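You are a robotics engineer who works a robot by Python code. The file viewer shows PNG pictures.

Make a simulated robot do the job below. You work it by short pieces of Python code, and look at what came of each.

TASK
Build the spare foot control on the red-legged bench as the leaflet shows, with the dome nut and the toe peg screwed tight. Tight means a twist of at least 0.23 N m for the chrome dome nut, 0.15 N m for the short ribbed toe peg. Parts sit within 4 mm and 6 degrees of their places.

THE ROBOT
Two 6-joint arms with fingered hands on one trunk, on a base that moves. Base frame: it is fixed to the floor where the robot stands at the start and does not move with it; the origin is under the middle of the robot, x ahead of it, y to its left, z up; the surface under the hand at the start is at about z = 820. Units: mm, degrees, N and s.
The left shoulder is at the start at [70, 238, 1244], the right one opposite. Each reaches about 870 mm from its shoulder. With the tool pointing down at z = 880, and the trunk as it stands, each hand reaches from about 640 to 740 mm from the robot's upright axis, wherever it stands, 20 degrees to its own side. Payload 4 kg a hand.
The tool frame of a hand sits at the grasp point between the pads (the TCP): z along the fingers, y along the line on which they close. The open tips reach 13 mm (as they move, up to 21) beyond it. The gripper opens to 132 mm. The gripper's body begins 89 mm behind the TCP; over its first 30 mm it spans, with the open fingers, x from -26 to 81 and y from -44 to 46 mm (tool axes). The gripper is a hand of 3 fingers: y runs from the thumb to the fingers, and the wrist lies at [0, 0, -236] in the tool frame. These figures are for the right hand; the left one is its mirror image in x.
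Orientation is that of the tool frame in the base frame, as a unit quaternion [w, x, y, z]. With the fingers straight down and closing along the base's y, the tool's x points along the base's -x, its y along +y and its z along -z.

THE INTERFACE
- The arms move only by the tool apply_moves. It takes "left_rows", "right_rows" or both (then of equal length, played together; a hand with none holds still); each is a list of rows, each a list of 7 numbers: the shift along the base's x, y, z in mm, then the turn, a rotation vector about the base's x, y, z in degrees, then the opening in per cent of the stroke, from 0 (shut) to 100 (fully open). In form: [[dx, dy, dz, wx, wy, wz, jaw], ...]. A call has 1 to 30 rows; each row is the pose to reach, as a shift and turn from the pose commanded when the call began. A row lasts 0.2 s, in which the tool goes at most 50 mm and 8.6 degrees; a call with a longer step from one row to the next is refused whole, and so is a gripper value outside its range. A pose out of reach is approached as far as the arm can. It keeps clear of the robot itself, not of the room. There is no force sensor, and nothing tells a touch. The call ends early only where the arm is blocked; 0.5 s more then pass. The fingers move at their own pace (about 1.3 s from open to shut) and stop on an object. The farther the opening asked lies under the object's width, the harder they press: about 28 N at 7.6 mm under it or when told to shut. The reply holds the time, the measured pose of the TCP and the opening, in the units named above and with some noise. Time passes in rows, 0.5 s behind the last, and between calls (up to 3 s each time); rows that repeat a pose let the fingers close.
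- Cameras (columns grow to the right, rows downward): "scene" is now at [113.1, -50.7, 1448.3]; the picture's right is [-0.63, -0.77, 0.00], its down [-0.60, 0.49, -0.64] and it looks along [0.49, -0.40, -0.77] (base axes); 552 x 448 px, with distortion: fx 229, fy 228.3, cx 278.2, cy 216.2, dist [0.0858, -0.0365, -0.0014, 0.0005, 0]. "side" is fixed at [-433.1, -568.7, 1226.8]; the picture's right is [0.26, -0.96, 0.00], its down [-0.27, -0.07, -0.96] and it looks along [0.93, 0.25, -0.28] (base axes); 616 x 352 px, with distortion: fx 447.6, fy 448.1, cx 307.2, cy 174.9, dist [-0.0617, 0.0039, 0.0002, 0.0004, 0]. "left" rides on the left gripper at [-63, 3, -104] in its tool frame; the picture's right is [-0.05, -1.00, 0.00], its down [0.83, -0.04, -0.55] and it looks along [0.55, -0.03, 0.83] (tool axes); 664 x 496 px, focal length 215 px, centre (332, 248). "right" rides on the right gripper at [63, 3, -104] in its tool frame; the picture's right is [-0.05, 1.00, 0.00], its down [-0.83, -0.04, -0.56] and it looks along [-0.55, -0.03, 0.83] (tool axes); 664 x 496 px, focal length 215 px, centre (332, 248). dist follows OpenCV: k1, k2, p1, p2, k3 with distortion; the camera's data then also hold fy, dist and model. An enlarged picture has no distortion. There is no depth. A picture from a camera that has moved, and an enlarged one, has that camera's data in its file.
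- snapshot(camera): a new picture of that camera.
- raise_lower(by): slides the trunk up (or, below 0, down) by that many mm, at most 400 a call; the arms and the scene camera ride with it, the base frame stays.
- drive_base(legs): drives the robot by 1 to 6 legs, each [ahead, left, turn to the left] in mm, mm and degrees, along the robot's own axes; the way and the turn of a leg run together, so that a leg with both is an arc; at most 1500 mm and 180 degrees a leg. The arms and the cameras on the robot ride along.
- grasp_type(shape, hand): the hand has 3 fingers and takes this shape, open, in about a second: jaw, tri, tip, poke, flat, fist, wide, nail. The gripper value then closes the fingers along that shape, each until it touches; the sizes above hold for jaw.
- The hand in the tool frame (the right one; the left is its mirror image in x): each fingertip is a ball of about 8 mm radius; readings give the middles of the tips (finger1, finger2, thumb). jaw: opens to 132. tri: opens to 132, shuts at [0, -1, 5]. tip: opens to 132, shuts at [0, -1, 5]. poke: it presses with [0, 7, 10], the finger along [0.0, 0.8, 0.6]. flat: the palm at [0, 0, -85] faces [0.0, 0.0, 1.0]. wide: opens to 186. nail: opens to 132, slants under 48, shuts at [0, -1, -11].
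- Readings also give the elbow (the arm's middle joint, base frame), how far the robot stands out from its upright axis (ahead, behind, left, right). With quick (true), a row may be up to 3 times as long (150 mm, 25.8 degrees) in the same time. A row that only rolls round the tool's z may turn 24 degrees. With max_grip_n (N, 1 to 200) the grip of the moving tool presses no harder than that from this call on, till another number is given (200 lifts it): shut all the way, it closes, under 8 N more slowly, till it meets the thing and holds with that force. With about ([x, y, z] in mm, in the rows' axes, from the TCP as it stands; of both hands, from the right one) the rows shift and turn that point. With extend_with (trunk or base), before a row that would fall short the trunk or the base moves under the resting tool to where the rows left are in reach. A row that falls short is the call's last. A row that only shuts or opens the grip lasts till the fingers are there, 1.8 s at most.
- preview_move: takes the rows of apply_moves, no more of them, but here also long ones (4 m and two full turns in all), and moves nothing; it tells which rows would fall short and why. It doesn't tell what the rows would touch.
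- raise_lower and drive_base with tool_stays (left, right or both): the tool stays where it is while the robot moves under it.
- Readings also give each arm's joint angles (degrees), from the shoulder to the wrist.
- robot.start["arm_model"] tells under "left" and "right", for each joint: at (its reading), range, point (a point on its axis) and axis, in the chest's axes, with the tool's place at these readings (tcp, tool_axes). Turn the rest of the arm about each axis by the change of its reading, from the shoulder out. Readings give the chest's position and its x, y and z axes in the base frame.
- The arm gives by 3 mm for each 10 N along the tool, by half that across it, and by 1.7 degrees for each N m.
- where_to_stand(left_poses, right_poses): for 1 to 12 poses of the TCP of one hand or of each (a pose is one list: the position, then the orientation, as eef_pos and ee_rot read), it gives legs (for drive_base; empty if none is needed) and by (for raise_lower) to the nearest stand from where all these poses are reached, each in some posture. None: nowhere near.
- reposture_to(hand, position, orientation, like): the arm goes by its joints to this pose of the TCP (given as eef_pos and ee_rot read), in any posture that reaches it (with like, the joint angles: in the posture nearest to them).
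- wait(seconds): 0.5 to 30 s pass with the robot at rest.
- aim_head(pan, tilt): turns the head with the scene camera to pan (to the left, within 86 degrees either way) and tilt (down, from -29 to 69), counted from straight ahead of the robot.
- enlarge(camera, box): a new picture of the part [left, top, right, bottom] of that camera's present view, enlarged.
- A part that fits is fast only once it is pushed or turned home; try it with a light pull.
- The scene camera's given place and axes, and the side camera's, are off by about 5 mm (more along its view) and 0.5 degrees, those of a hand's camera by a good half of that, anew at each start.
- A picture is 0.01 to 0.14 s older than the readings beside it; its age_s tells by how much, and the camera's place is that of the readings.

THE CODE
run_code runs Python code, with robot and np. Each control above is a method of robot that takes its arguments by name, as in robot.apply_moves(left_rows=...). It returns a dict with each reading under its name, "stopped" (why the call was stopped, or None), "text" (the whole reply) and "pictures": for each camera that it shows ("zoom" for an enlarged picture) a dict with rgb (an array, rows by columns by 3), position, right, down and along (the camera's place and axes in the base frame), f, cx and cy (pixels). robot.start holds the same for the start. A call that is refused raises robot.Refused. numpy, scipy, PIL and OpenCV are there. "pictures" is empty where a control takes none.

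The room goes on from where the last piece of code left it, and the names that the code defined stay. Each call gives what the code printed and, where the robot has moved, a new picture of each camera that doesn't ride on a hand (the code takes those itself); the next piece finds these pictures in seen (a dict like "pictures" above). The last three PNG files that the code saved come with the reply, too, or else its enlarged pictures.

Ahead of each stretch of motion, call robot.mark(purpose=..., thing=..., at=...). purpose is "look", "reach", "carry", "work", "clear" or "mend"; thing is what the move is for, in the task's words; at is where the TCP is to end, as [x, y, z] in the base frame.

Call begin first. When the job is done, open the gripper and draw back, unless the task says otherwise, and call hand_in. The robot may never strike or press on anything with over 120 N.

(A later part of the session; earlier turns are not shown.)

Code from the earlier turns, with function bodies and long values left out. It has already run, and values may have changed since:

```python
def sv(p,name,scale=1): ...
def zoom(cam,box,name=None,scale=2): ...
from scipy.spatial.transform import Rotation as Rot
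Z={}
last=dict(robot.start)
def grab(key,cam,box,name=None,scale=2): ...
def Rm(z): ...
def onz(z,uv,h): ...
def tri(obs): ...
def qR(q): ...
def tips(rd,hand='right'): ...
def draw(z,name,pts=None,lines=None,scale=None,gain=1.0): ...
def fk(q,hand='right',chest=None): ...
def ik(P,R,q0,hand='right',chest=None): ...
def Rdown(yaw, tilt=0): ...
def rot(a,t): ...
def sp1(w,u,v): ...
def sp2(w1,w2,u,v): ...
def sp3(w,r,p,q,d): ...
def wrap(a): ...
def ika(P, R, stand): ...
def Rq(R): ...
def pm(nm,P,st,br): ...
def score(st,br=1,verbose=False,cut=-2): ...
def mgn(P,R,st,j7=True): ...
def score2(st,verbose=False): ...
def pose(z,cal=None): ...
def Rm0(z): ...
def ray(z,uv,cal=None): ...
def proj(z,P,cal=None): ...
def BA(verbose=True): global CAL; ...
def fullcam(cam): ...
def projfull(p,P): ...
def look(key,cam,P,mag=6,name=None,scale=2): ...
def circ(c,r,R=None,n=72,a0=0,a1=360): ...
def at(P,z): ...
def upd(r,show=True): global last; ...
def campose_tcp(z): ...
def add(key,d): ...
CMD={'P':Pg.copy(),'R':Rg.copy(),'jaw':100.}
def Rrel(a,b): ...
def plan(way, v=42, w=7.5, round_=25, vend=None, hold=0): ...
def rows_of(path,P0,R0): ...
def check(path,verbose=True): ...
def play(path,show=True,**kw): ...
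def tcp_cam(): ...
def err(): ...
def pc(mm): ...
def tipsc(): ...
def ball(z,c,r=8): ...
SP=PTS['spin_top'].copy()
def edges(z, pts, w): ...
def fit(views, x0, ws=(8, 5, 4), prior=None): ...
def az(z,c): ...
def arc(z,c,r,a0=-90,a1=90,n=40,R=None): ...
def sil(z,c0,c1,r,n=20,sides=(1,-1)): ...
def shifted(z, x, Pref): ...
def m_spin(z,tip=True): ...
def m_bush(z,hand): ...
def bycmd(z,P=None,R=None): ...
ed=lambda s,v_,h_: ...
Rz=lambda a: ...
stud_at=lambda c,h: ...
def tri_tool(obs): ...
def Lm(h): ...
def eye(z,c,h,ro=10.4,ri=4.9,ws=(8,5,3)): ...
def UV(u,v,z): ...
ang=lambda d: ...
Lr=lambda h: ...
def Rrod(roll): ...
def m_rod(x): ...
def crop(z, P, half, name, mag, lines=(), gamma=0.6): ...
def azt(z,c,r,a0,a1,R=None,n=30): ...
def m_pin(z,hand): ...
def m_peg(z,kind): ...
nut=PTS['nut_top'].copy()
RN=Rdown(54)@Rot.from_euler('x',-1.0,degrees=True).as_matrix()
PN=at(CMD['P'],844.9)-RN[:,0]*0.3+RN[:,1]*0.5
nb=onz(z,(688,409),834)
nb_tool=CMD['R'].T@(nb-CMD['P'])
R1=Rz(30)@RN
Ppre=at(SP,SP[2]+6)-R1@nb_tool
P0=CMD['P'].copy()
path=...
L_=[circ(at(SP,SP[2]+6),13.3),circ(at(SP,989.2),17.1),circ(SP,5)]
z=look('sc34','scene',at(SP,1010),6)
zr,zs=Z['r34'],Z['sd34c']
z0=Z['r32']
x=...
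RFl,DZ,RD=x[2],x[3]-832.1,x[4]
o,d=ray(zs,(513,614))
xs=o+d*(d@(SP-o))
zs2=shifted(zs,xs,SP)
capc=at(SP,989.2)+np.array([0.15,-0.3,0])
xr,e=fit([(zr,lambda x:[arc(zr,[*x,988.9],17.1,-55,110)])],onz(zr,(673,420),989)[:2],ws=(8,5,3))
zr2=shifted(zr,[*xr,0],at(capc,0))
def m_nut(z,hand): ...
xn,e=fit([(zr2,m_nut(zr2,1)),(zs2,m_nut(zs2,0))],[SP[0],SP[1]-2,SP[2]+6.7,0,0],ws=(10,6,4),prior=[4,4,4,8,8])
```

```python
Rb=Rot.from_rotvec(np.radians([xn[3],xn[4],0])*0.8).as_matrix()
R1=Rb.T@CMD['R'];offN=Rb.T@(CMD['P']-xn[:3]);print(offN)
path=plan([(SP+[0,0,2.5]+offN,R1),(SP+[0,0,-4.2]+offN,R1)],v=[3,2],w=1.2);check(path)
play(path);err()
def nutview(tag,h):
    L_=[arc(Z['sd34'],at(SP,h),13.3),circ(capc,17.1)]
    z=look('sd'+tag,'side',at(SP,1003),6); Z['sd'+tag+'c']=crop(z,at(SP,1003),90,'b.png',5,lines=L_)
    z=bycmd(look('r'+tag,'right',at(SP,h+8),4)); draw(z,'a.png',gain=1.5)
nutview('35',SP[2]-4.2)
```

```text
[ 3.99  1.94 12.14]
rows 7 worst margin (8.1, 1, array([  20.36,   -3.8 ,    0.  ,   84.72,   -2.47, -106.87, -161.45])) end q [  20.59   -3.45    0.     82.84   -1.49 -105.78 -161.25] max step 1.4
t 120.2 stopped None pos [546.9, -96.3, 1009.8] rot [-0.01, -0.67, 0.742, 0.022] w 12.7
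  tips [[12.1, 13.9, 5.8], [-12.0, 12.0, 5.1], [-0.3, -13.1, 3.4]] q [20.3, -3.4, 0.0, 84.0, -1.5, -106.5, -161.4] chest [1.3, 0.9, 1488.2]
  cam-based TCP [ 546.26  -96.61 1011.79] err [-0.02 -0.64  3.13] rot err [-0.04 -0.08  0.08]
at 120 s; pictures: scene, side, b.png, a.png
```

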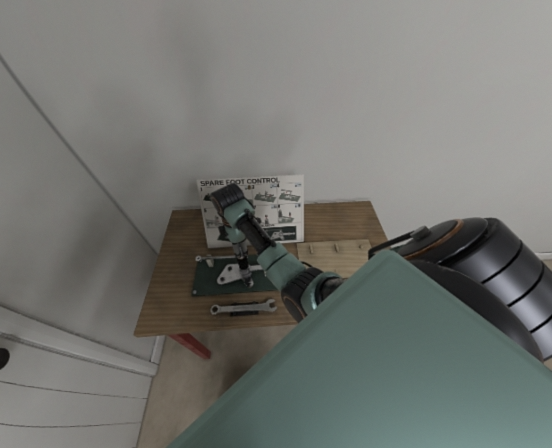

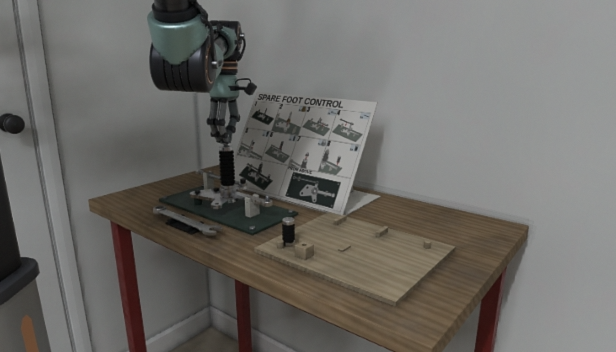

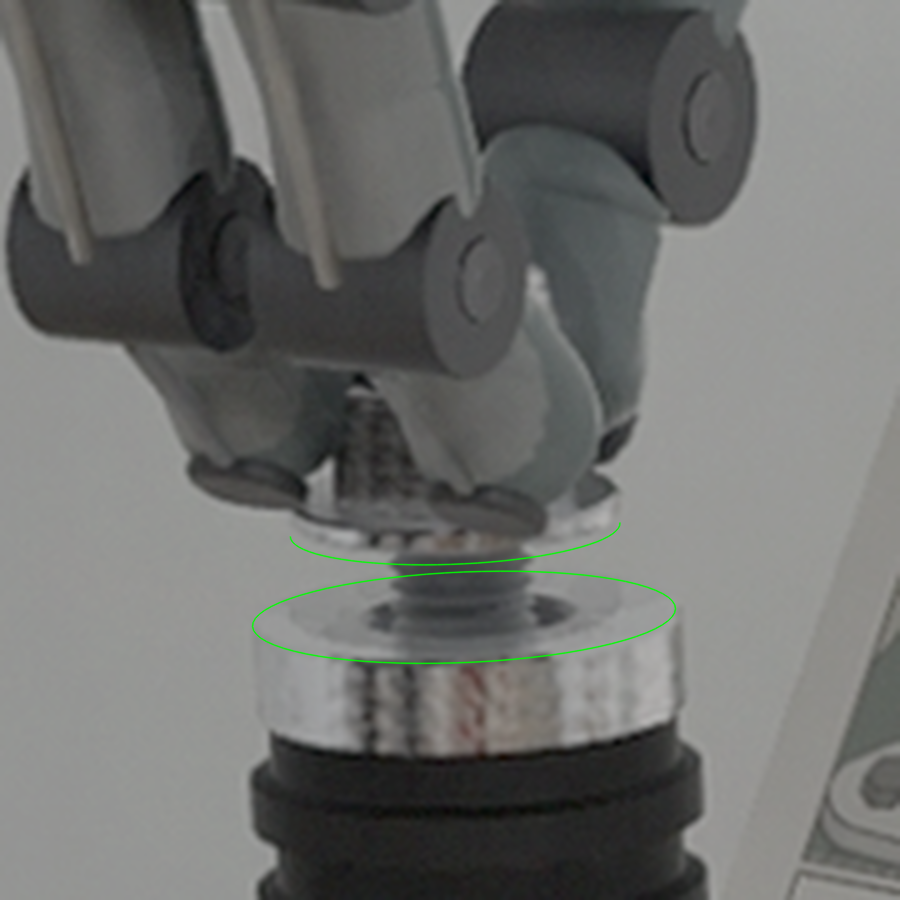

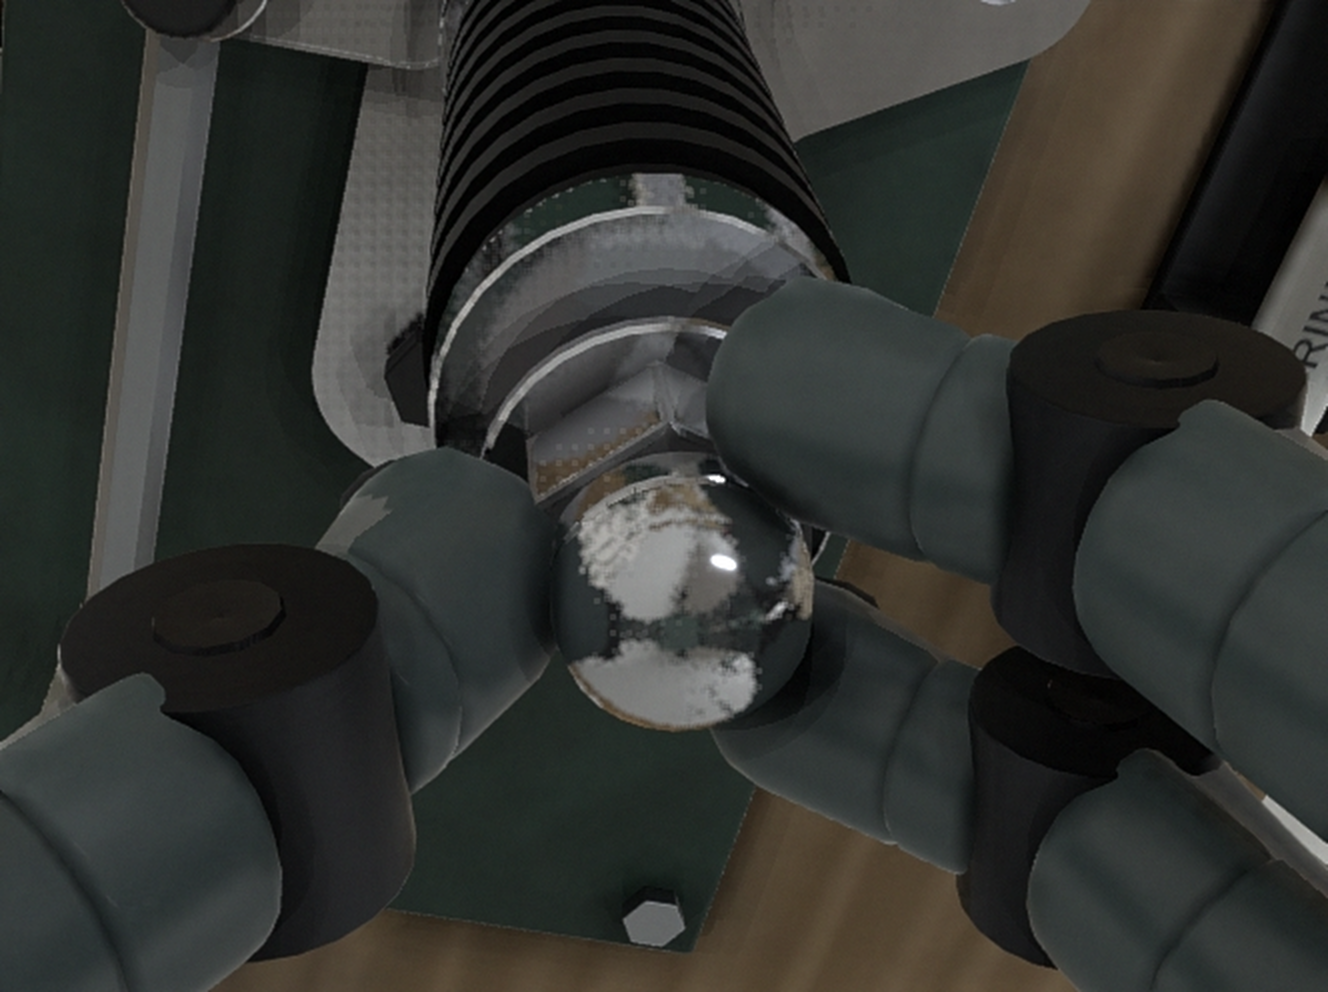

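```python
AXN=CMD['P']+CMD['R']@np.array([0.2,2.8,12.9]);print(AXN,AXN-SP)
def turn_path(axis,deg,dz,step=8.4,ease=True):
    n=int(np.ceil(abs(deg)/step))+(1 if ease else 0)
    w=np.ones(n)
    if ease: w[0]=w[-1]=0.5
    s=np.cumsum(w)/w.sum();P,R=CMD['P'].copy(),CMD['R'].copy();a=at(axis,P[2])
    return [(a+Rz(deg*t)@(P-a)+[0,0,dz*t],Rz(deg*t)@R,CMD['jaw']) for t in s]
robot.mark(purpose='work',thing='dome nut',at=at(AXN,1002).tolist())
path=turn_path(AXN,-165,-1.75*165/360-0.4);check(path)
play(path,max_grip_n=22);err()
nutview('36',SP[2]-4.2)
```

```text
[542.9  -95.61 995.9 ] [ 0.61  2.31 -4.81]
rows 21 worst margin (9.3, 0, array([  20.45,   -3.32,    0.  ,   83.05,   -1.2 , -105.71, -157.11])) end q [  15.66   -5.88    0.     89.38   -6.94 -102.47    2.65] max step 8.3
t 125.0 stopped None pos [539.7, -97.7, 1008.8] rot [0.021, 0.651, 0.759, 0.011] w 11.8
  tips [[11.9, 13.1, 4.3], [-12.0, 12.0, 5.1], [0.6, -11.8, 2.5]] q [15.4, -5.8, 0.0, 90.4, -7.1, -103.1, 2.8] chest [3.6, 2.1, 1488.4]
  cam-based TCP [ 540.11  -97.74 1009.14] err [ 0.58 -1.6   1.69] rot err [-0.2   0.03 -0.32]
at 125 s; pictures: scene, side, b.png, a.png
```

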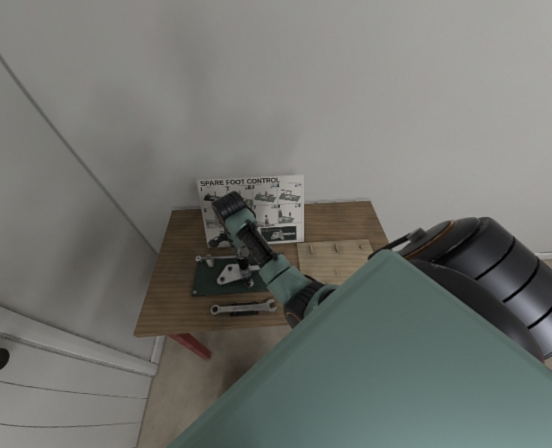

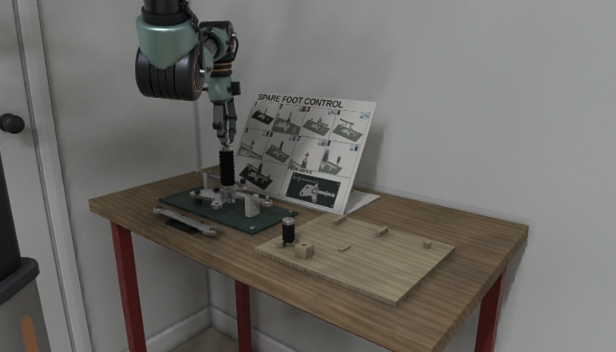

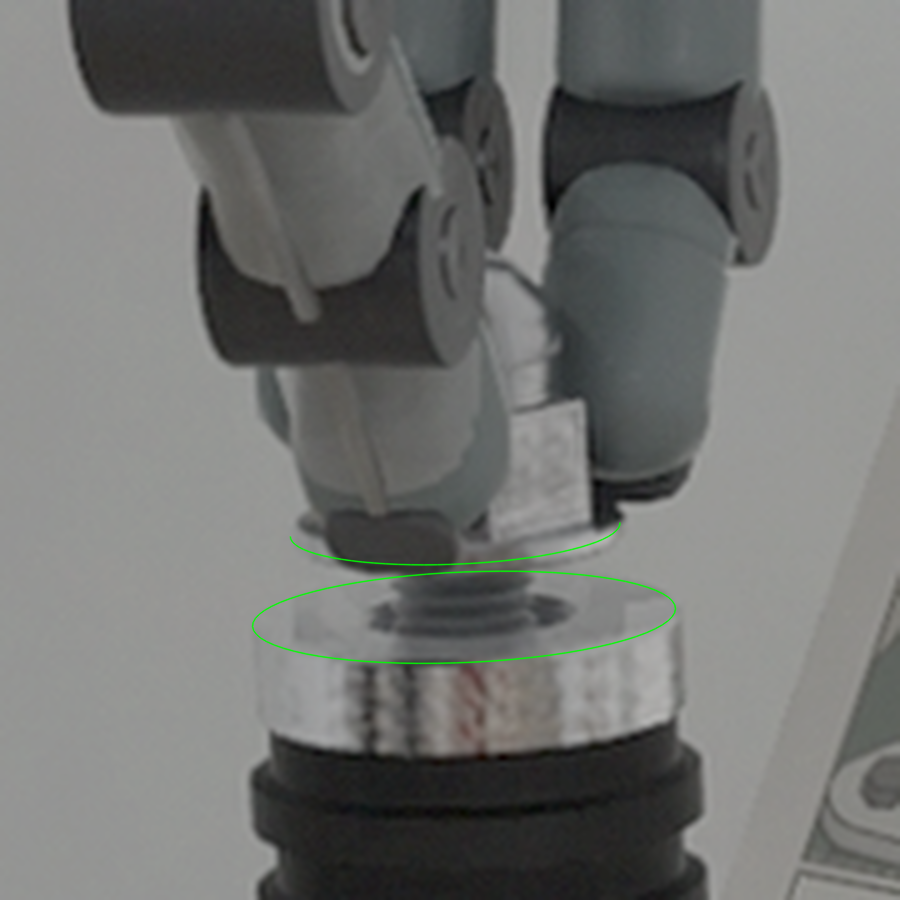

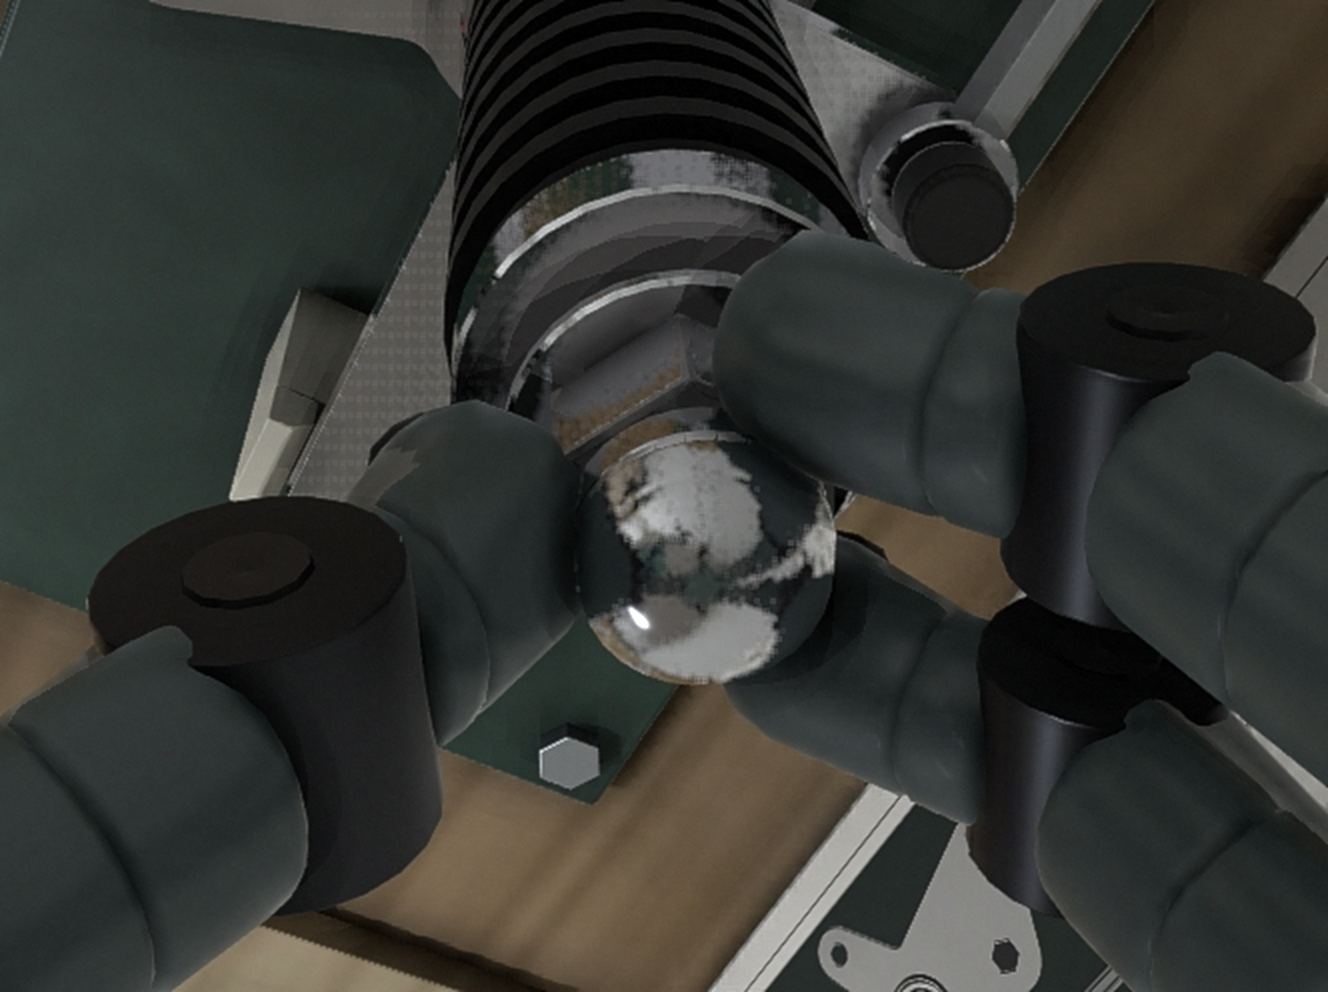

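```python
path=turn_path(AXN,-160,-1.0);check(path)
play(path);err()
nutview('37',SP[2]-4.2)
def nut_h(z):
    x,e=fit([(z,lambda x:[arc(z,[SP[0]+.15,SP[1]-.3,x[0]],13.3,a0,a1,12) for a0,a1 in ((-85,-40),(40,85),(-40,40))])],[guess],ws=(10,6,4));return round(x[0],2),round(e,2)
for t,guess in (('35',997.4),('36',995.9),('37',995)): print(t,nut_h(Z['sd'+t+'c']))
```

```text
rows 21 worst margin (8.5, 20, array([  20.52,   -4.6 ,    0.  ,   82.42,   -4.25, -105.89,  163.51])) end q [  20.52   -4.6     0.     82.42   -4.25 -105.89  163.51] max step 8.1
t 129.6 stopped None pos [546.0, -95.9, 1007.9] rot [0.018, 0.862, -0.507, -0.019] w 11.7
  tips [[11.7, 13.4, 5.0], [-12.3, 10.5, 5.5], [0.0, -13.1, 3.2]] q [20.6, -4.6, 0.0, 83.0, -4.3, -106.4, 163.4] chest [3.3, 1.8, 1488.4]
  cam-based TCP [ 543.89  -94.61 1008.05] err [-1.99 -0.64  1.6 ] rot err [-0.11  0.04  0.11]
35 (np.float64(997.34), 0.46)
36 (np.float64(995.85), 1.09)
37 (np.float64(994.88), 0.58)
at 130 s; pictures: scene, side, b.png, a.png
```

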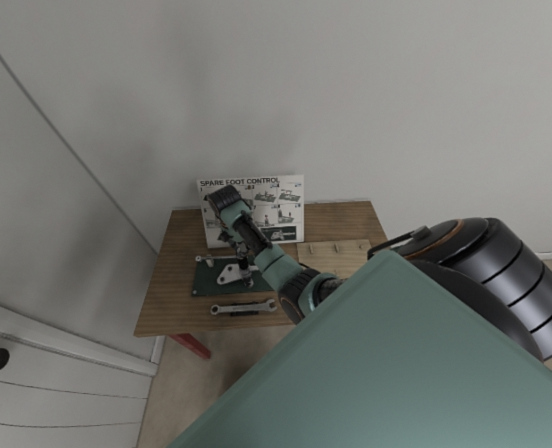

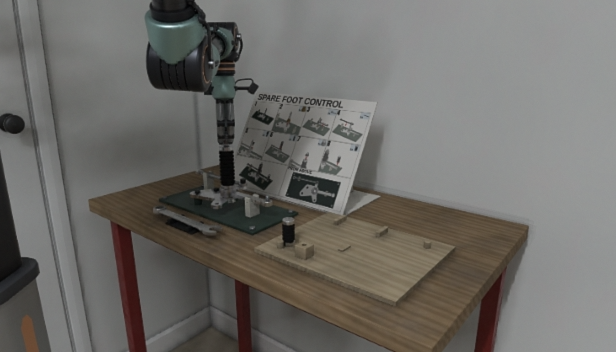

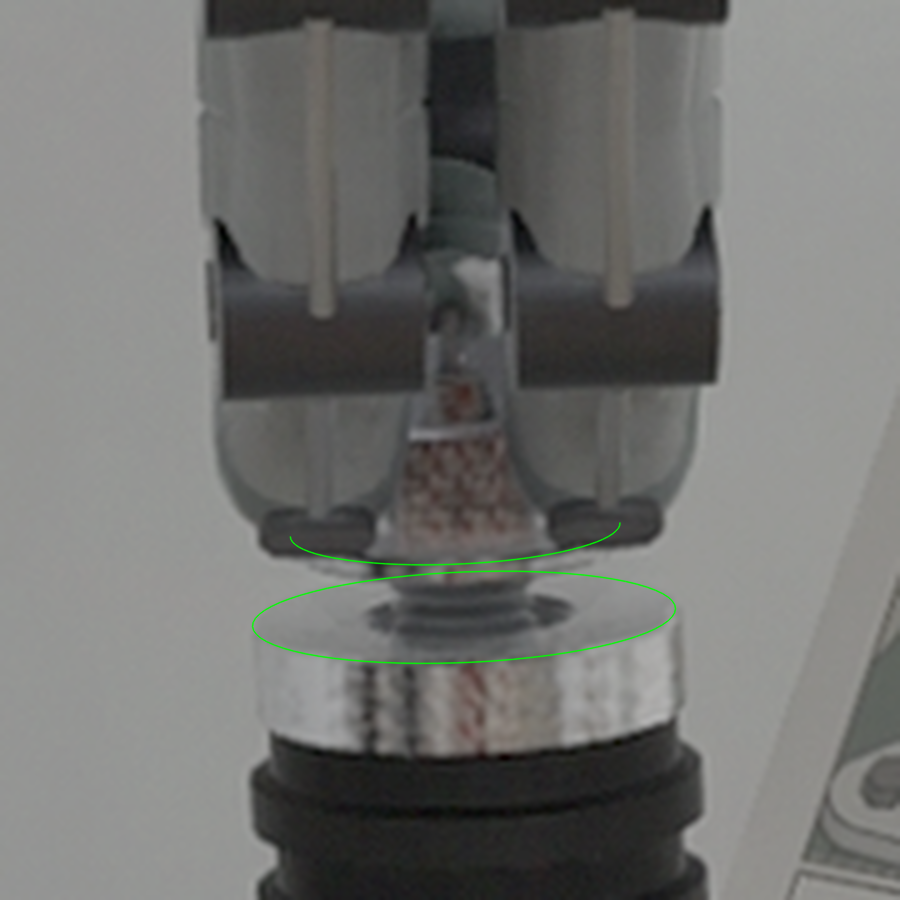

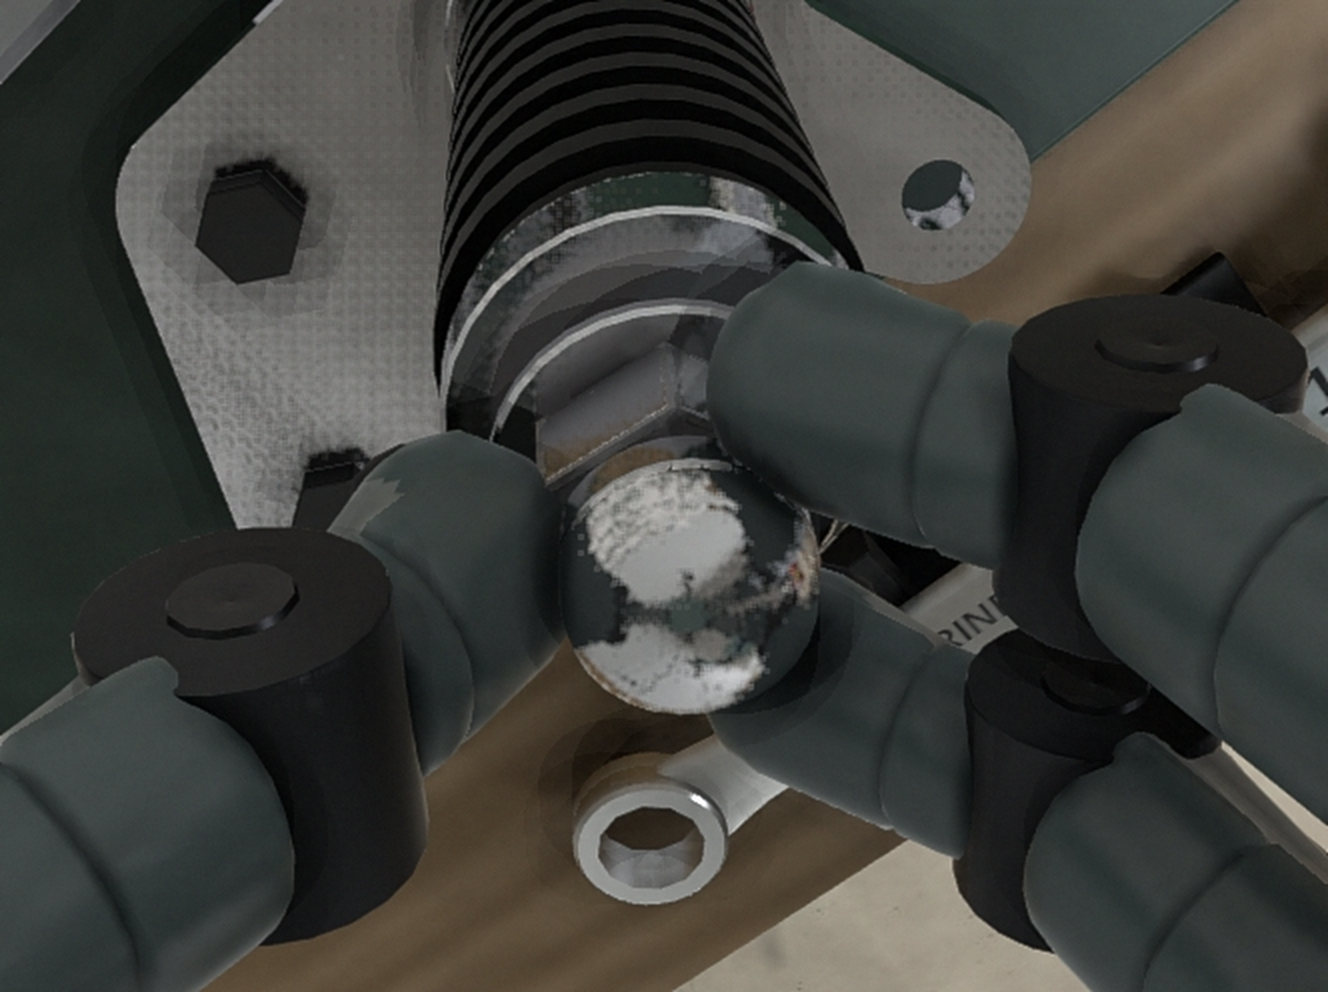

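```python
def yaw_of(R): return np.degrees(np.arctan2(-R[1,0],-R[0,0]))
YAW=84-325;print(yaw_of(CMD['R'])-360,YAW)
YAW=yaw_of(CMD['R'])-360
hN=994.88
def cap_tool(name=None):
    z=bycmd(look('rtmp','right',at(SP,995),4))
    x,e=fit([(z,lambda x:[arc(z,[*x,988.9],17.1,-60,75)])],AXN[:2],ws=(16,10,5,3))
    if name: draw(z,name,lines=[circ([*x,988.9],17.1)],gain=1.5)
    return x-CMD['P'][:2],CMD['R'].T[:2,:2]@(x-CMD['P'][:2]),e
P0,R_=CMD['P'].copy(),CMD['R'].copy()
play([(P0+[0,0,.5],R_,pc(27)),(at(AXN,hN+12.7),Rdown(YAW),pc(27))],show=False)
print(cap_tool('c.png'))
def roll(deg,dz=0,step=23,**kw):
    global YAW
    r=play(turn_path(CMD['P'],deg,dz,step),**kw);YAW+=deg;return r
try: roll(300)
except robot.Refused as e: print('refused',e)
err();print(cap_tool());nutview('38',hN);guess=hN;print(nut_h(Z['sd38c']))
```

```text
-241.01398972852564 -241
(array([ 0.22, -1.38]), array([1.32, 0.48]), 0.5461233767775588)
t 134.7 stopped None pos [542.4, -97.0, 1009.6] rot [-0.002, -0.494, 0.869, 0.001] w 29.9
  tips [[12.3, 22.4, 4.7], [-12.4, 21.9, 4.9], [0.2, -23.3, 4.3]] q [18.1, -4.8, 0.0, 86.9, -4.7, -105.1, -137.1] chest [3.0, 1.8, 1487.0]
  cam-based TCP [ 542.13  -95.69 1007.94] err [-0.77 -0.08  0.36] rot err [-0.01  0.25  0.17]
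(array([ 0.28, -0.62]), array([ 0.39, -0.56]), 0.4465150569911338)
(np.float64(995.23), 1.06)
at 135 s; pictures: scene, side, c.png, b.png, a.png
```

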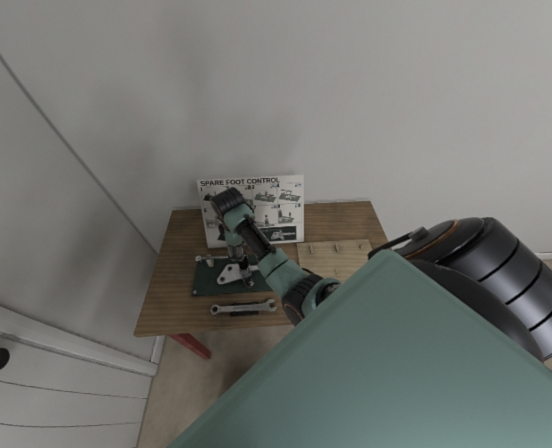

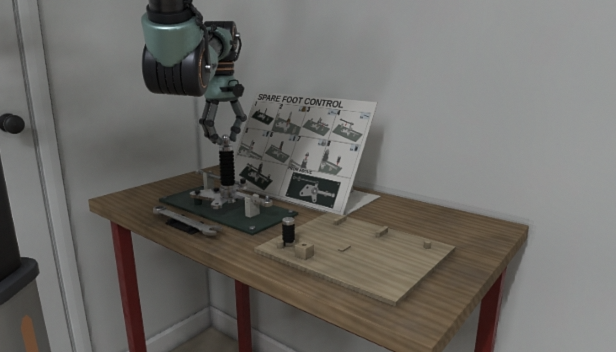

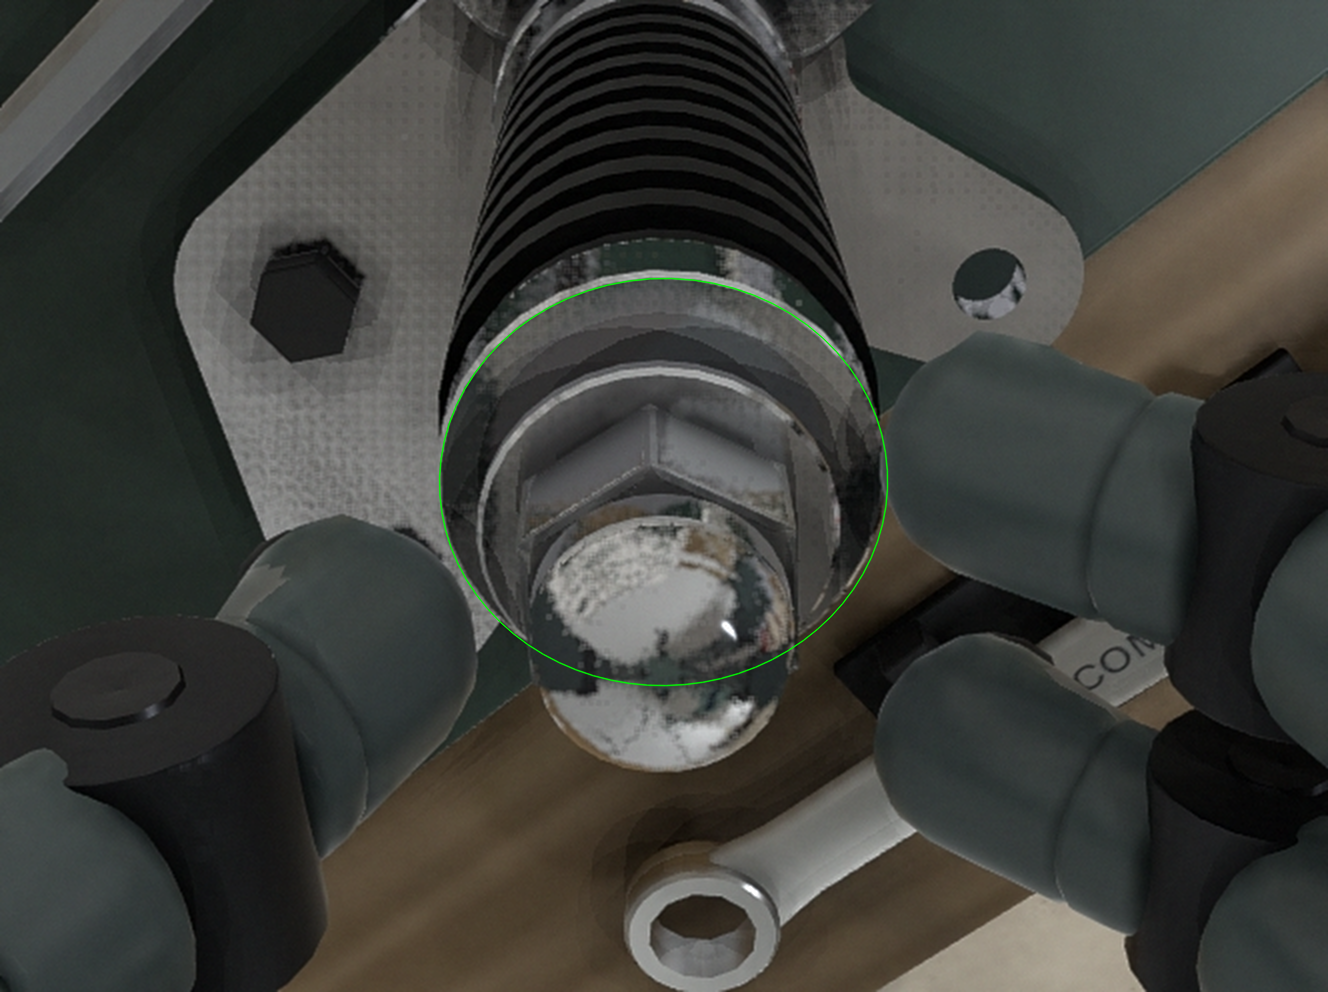

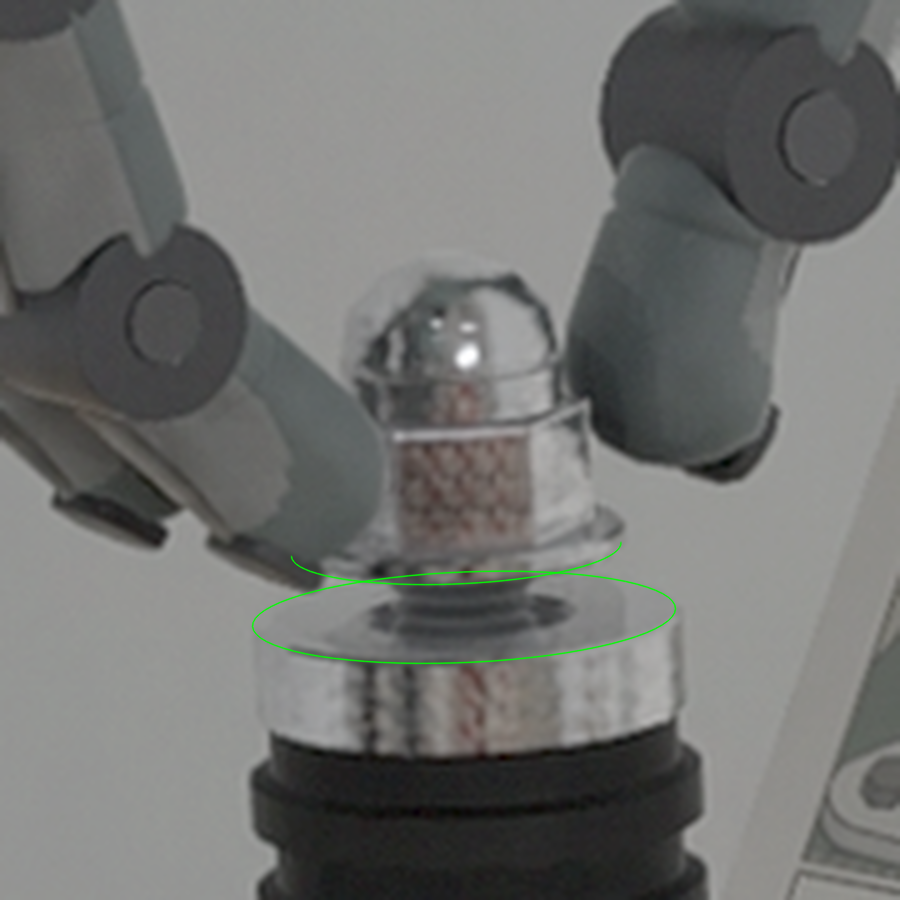

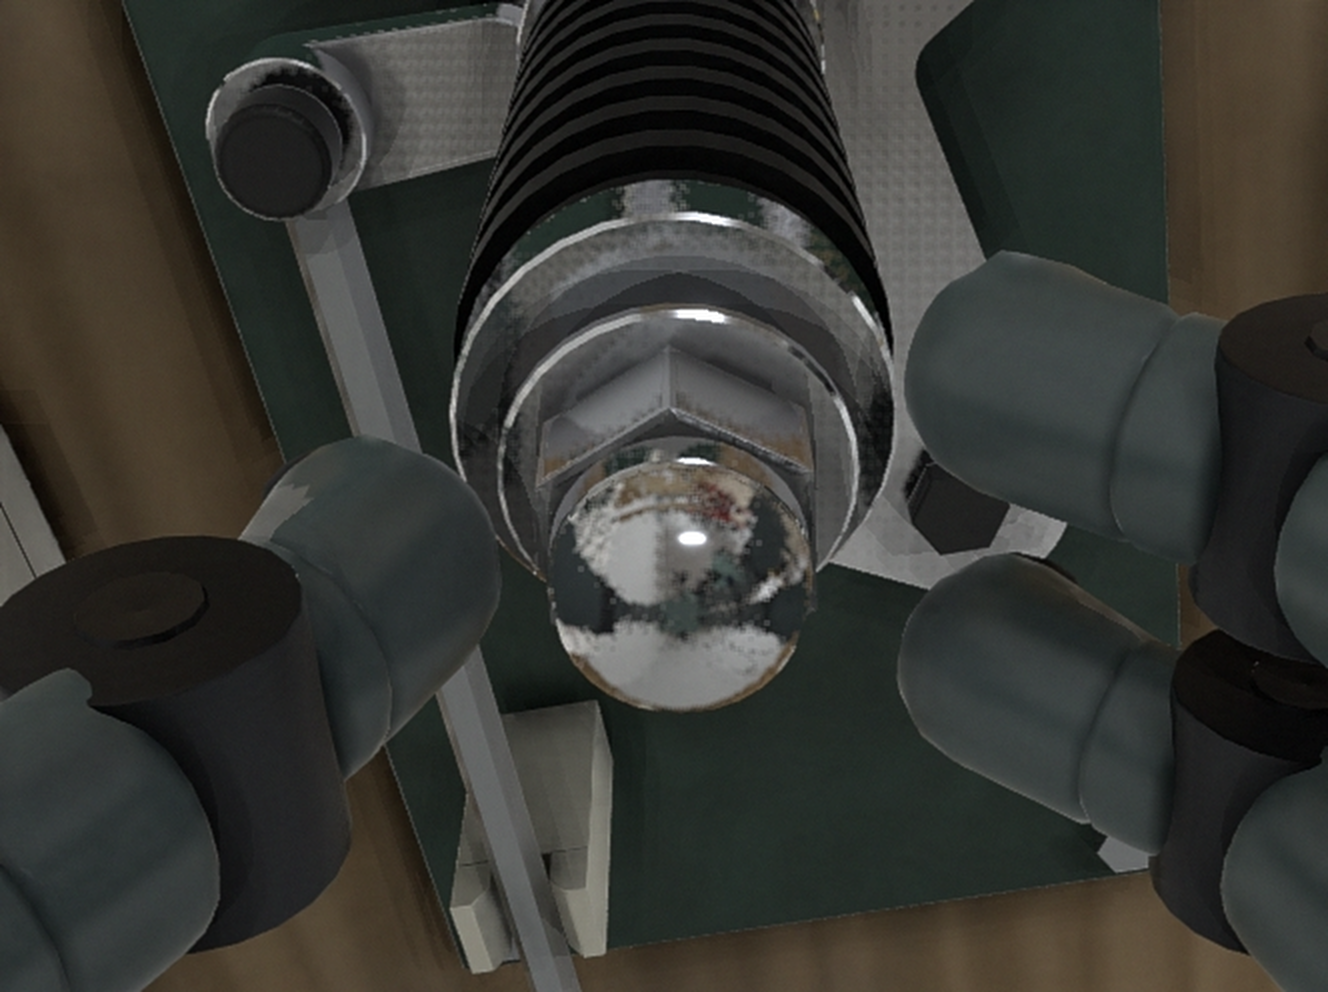

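```python
AXN=AXN+[0.1,-0.6,0]
def regrip(z,n=22):
    P=at(AXN,z);play([(P,CMD['R'],CMD['jaw']),(P,CMD['R'],0)],show=False,max_grip_n=n)
regrip(hN+12.5)
print(last['right_grip_width'],last['right_fingertips'])
try: roll(-300,-1.7,20)
except robot.Refused as e:
    print('refused',e)
err();nutview('39',hN-1.7);guess=hN-1.7;print(nut_h(Z['sd39c']))
```

```text
13.3 [[12.1, 10.3, 4.7], [-12.3, 10.3, 5.2], [0.2, -16.1, 2.4]]
t 140.4 stopped None pos [543.0, -97.8, 1005.9] rot [0.0, 0.86, -0.51, -0.001] w 12.2
  tips [[11.7, 9.0, 3.9], [-12.2, 11.3, 5.6], [0.6, -15.5, 2.9]] q [17.9, -4.6, 0.0, 86.8, -4.5, -104.7, 163.3] chest [3.6, 1.5, 1487.2]
  cam-based TCP [ 542.73  -97.09 1006.13] err [-0.27 -0.88  0.45] rot err [ 0.01  0.04 -0.11]
(np.float64(993.44), 0.88)
at 140 s; pictures: scene, side, b.png, a.png
```

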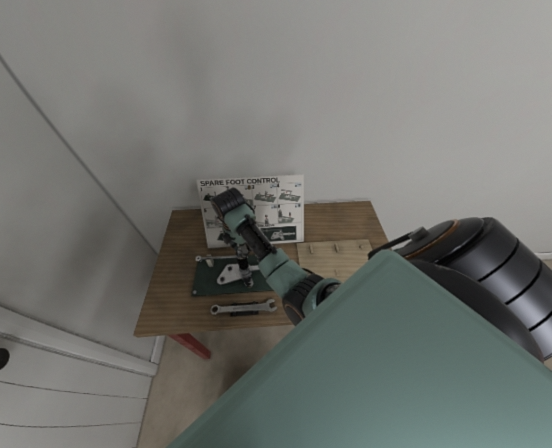

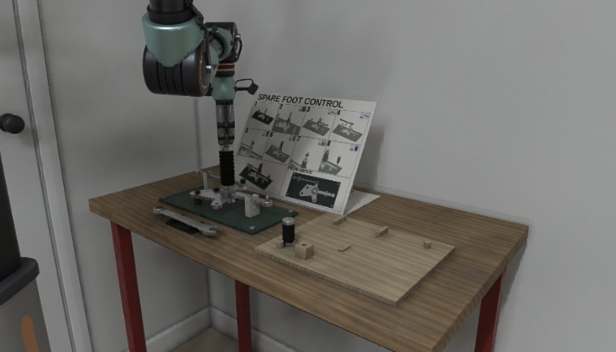

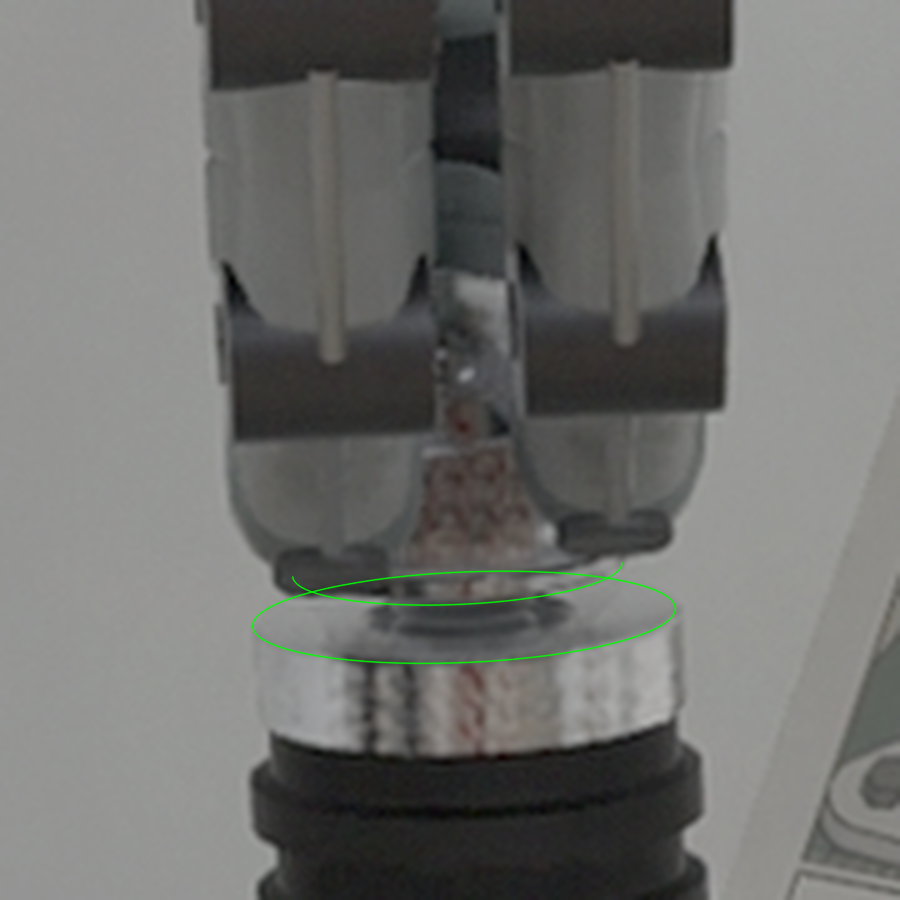

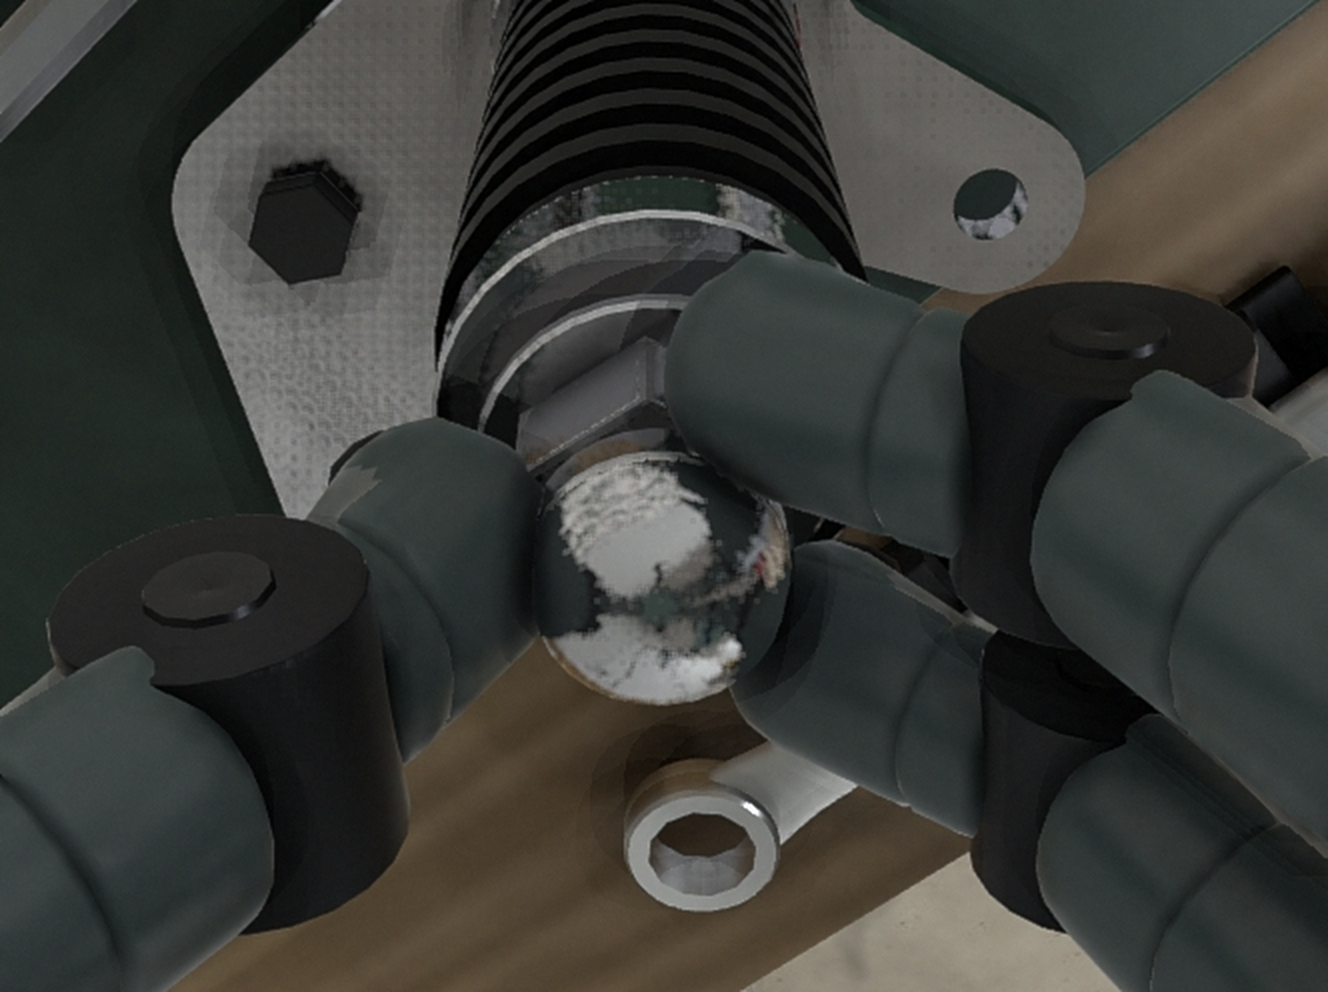

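```python
hN=993.42
for k in range(2):
    play([(CMD['P'],CMD['R'],pc(27))],show=False)
    roll(300,hN+12.6-CMD['P'][2],show=False)
    regrip(hN+12.6)
    roll(-300,-1.46,20,show=False)
    hN-=1.458
    nutview('4%d'%k,hN);guess=hN;print(hN,nut_h(Z['sd4%dc'%k]),last['right_grip_width'],last['right_fingertips'],last['right_joint angles'][6])
```

```text
991.962 (np.float64(992.04), 0.79) 10.1 [[12.5, 9.2, 4.1], [-12.7, 11.6, 5.9], [-0.2, -15.9, 4.0]] 163.4
990.504 (np.float64(990.63), 1.45) 12.1 [[11.9, 11.5, 5.3], [-11.9, 12.0, 5.1], [0.1, -16.7, 3.0]] 163.3
at 160 s; pictures: scene, side, b.png, a.png
```

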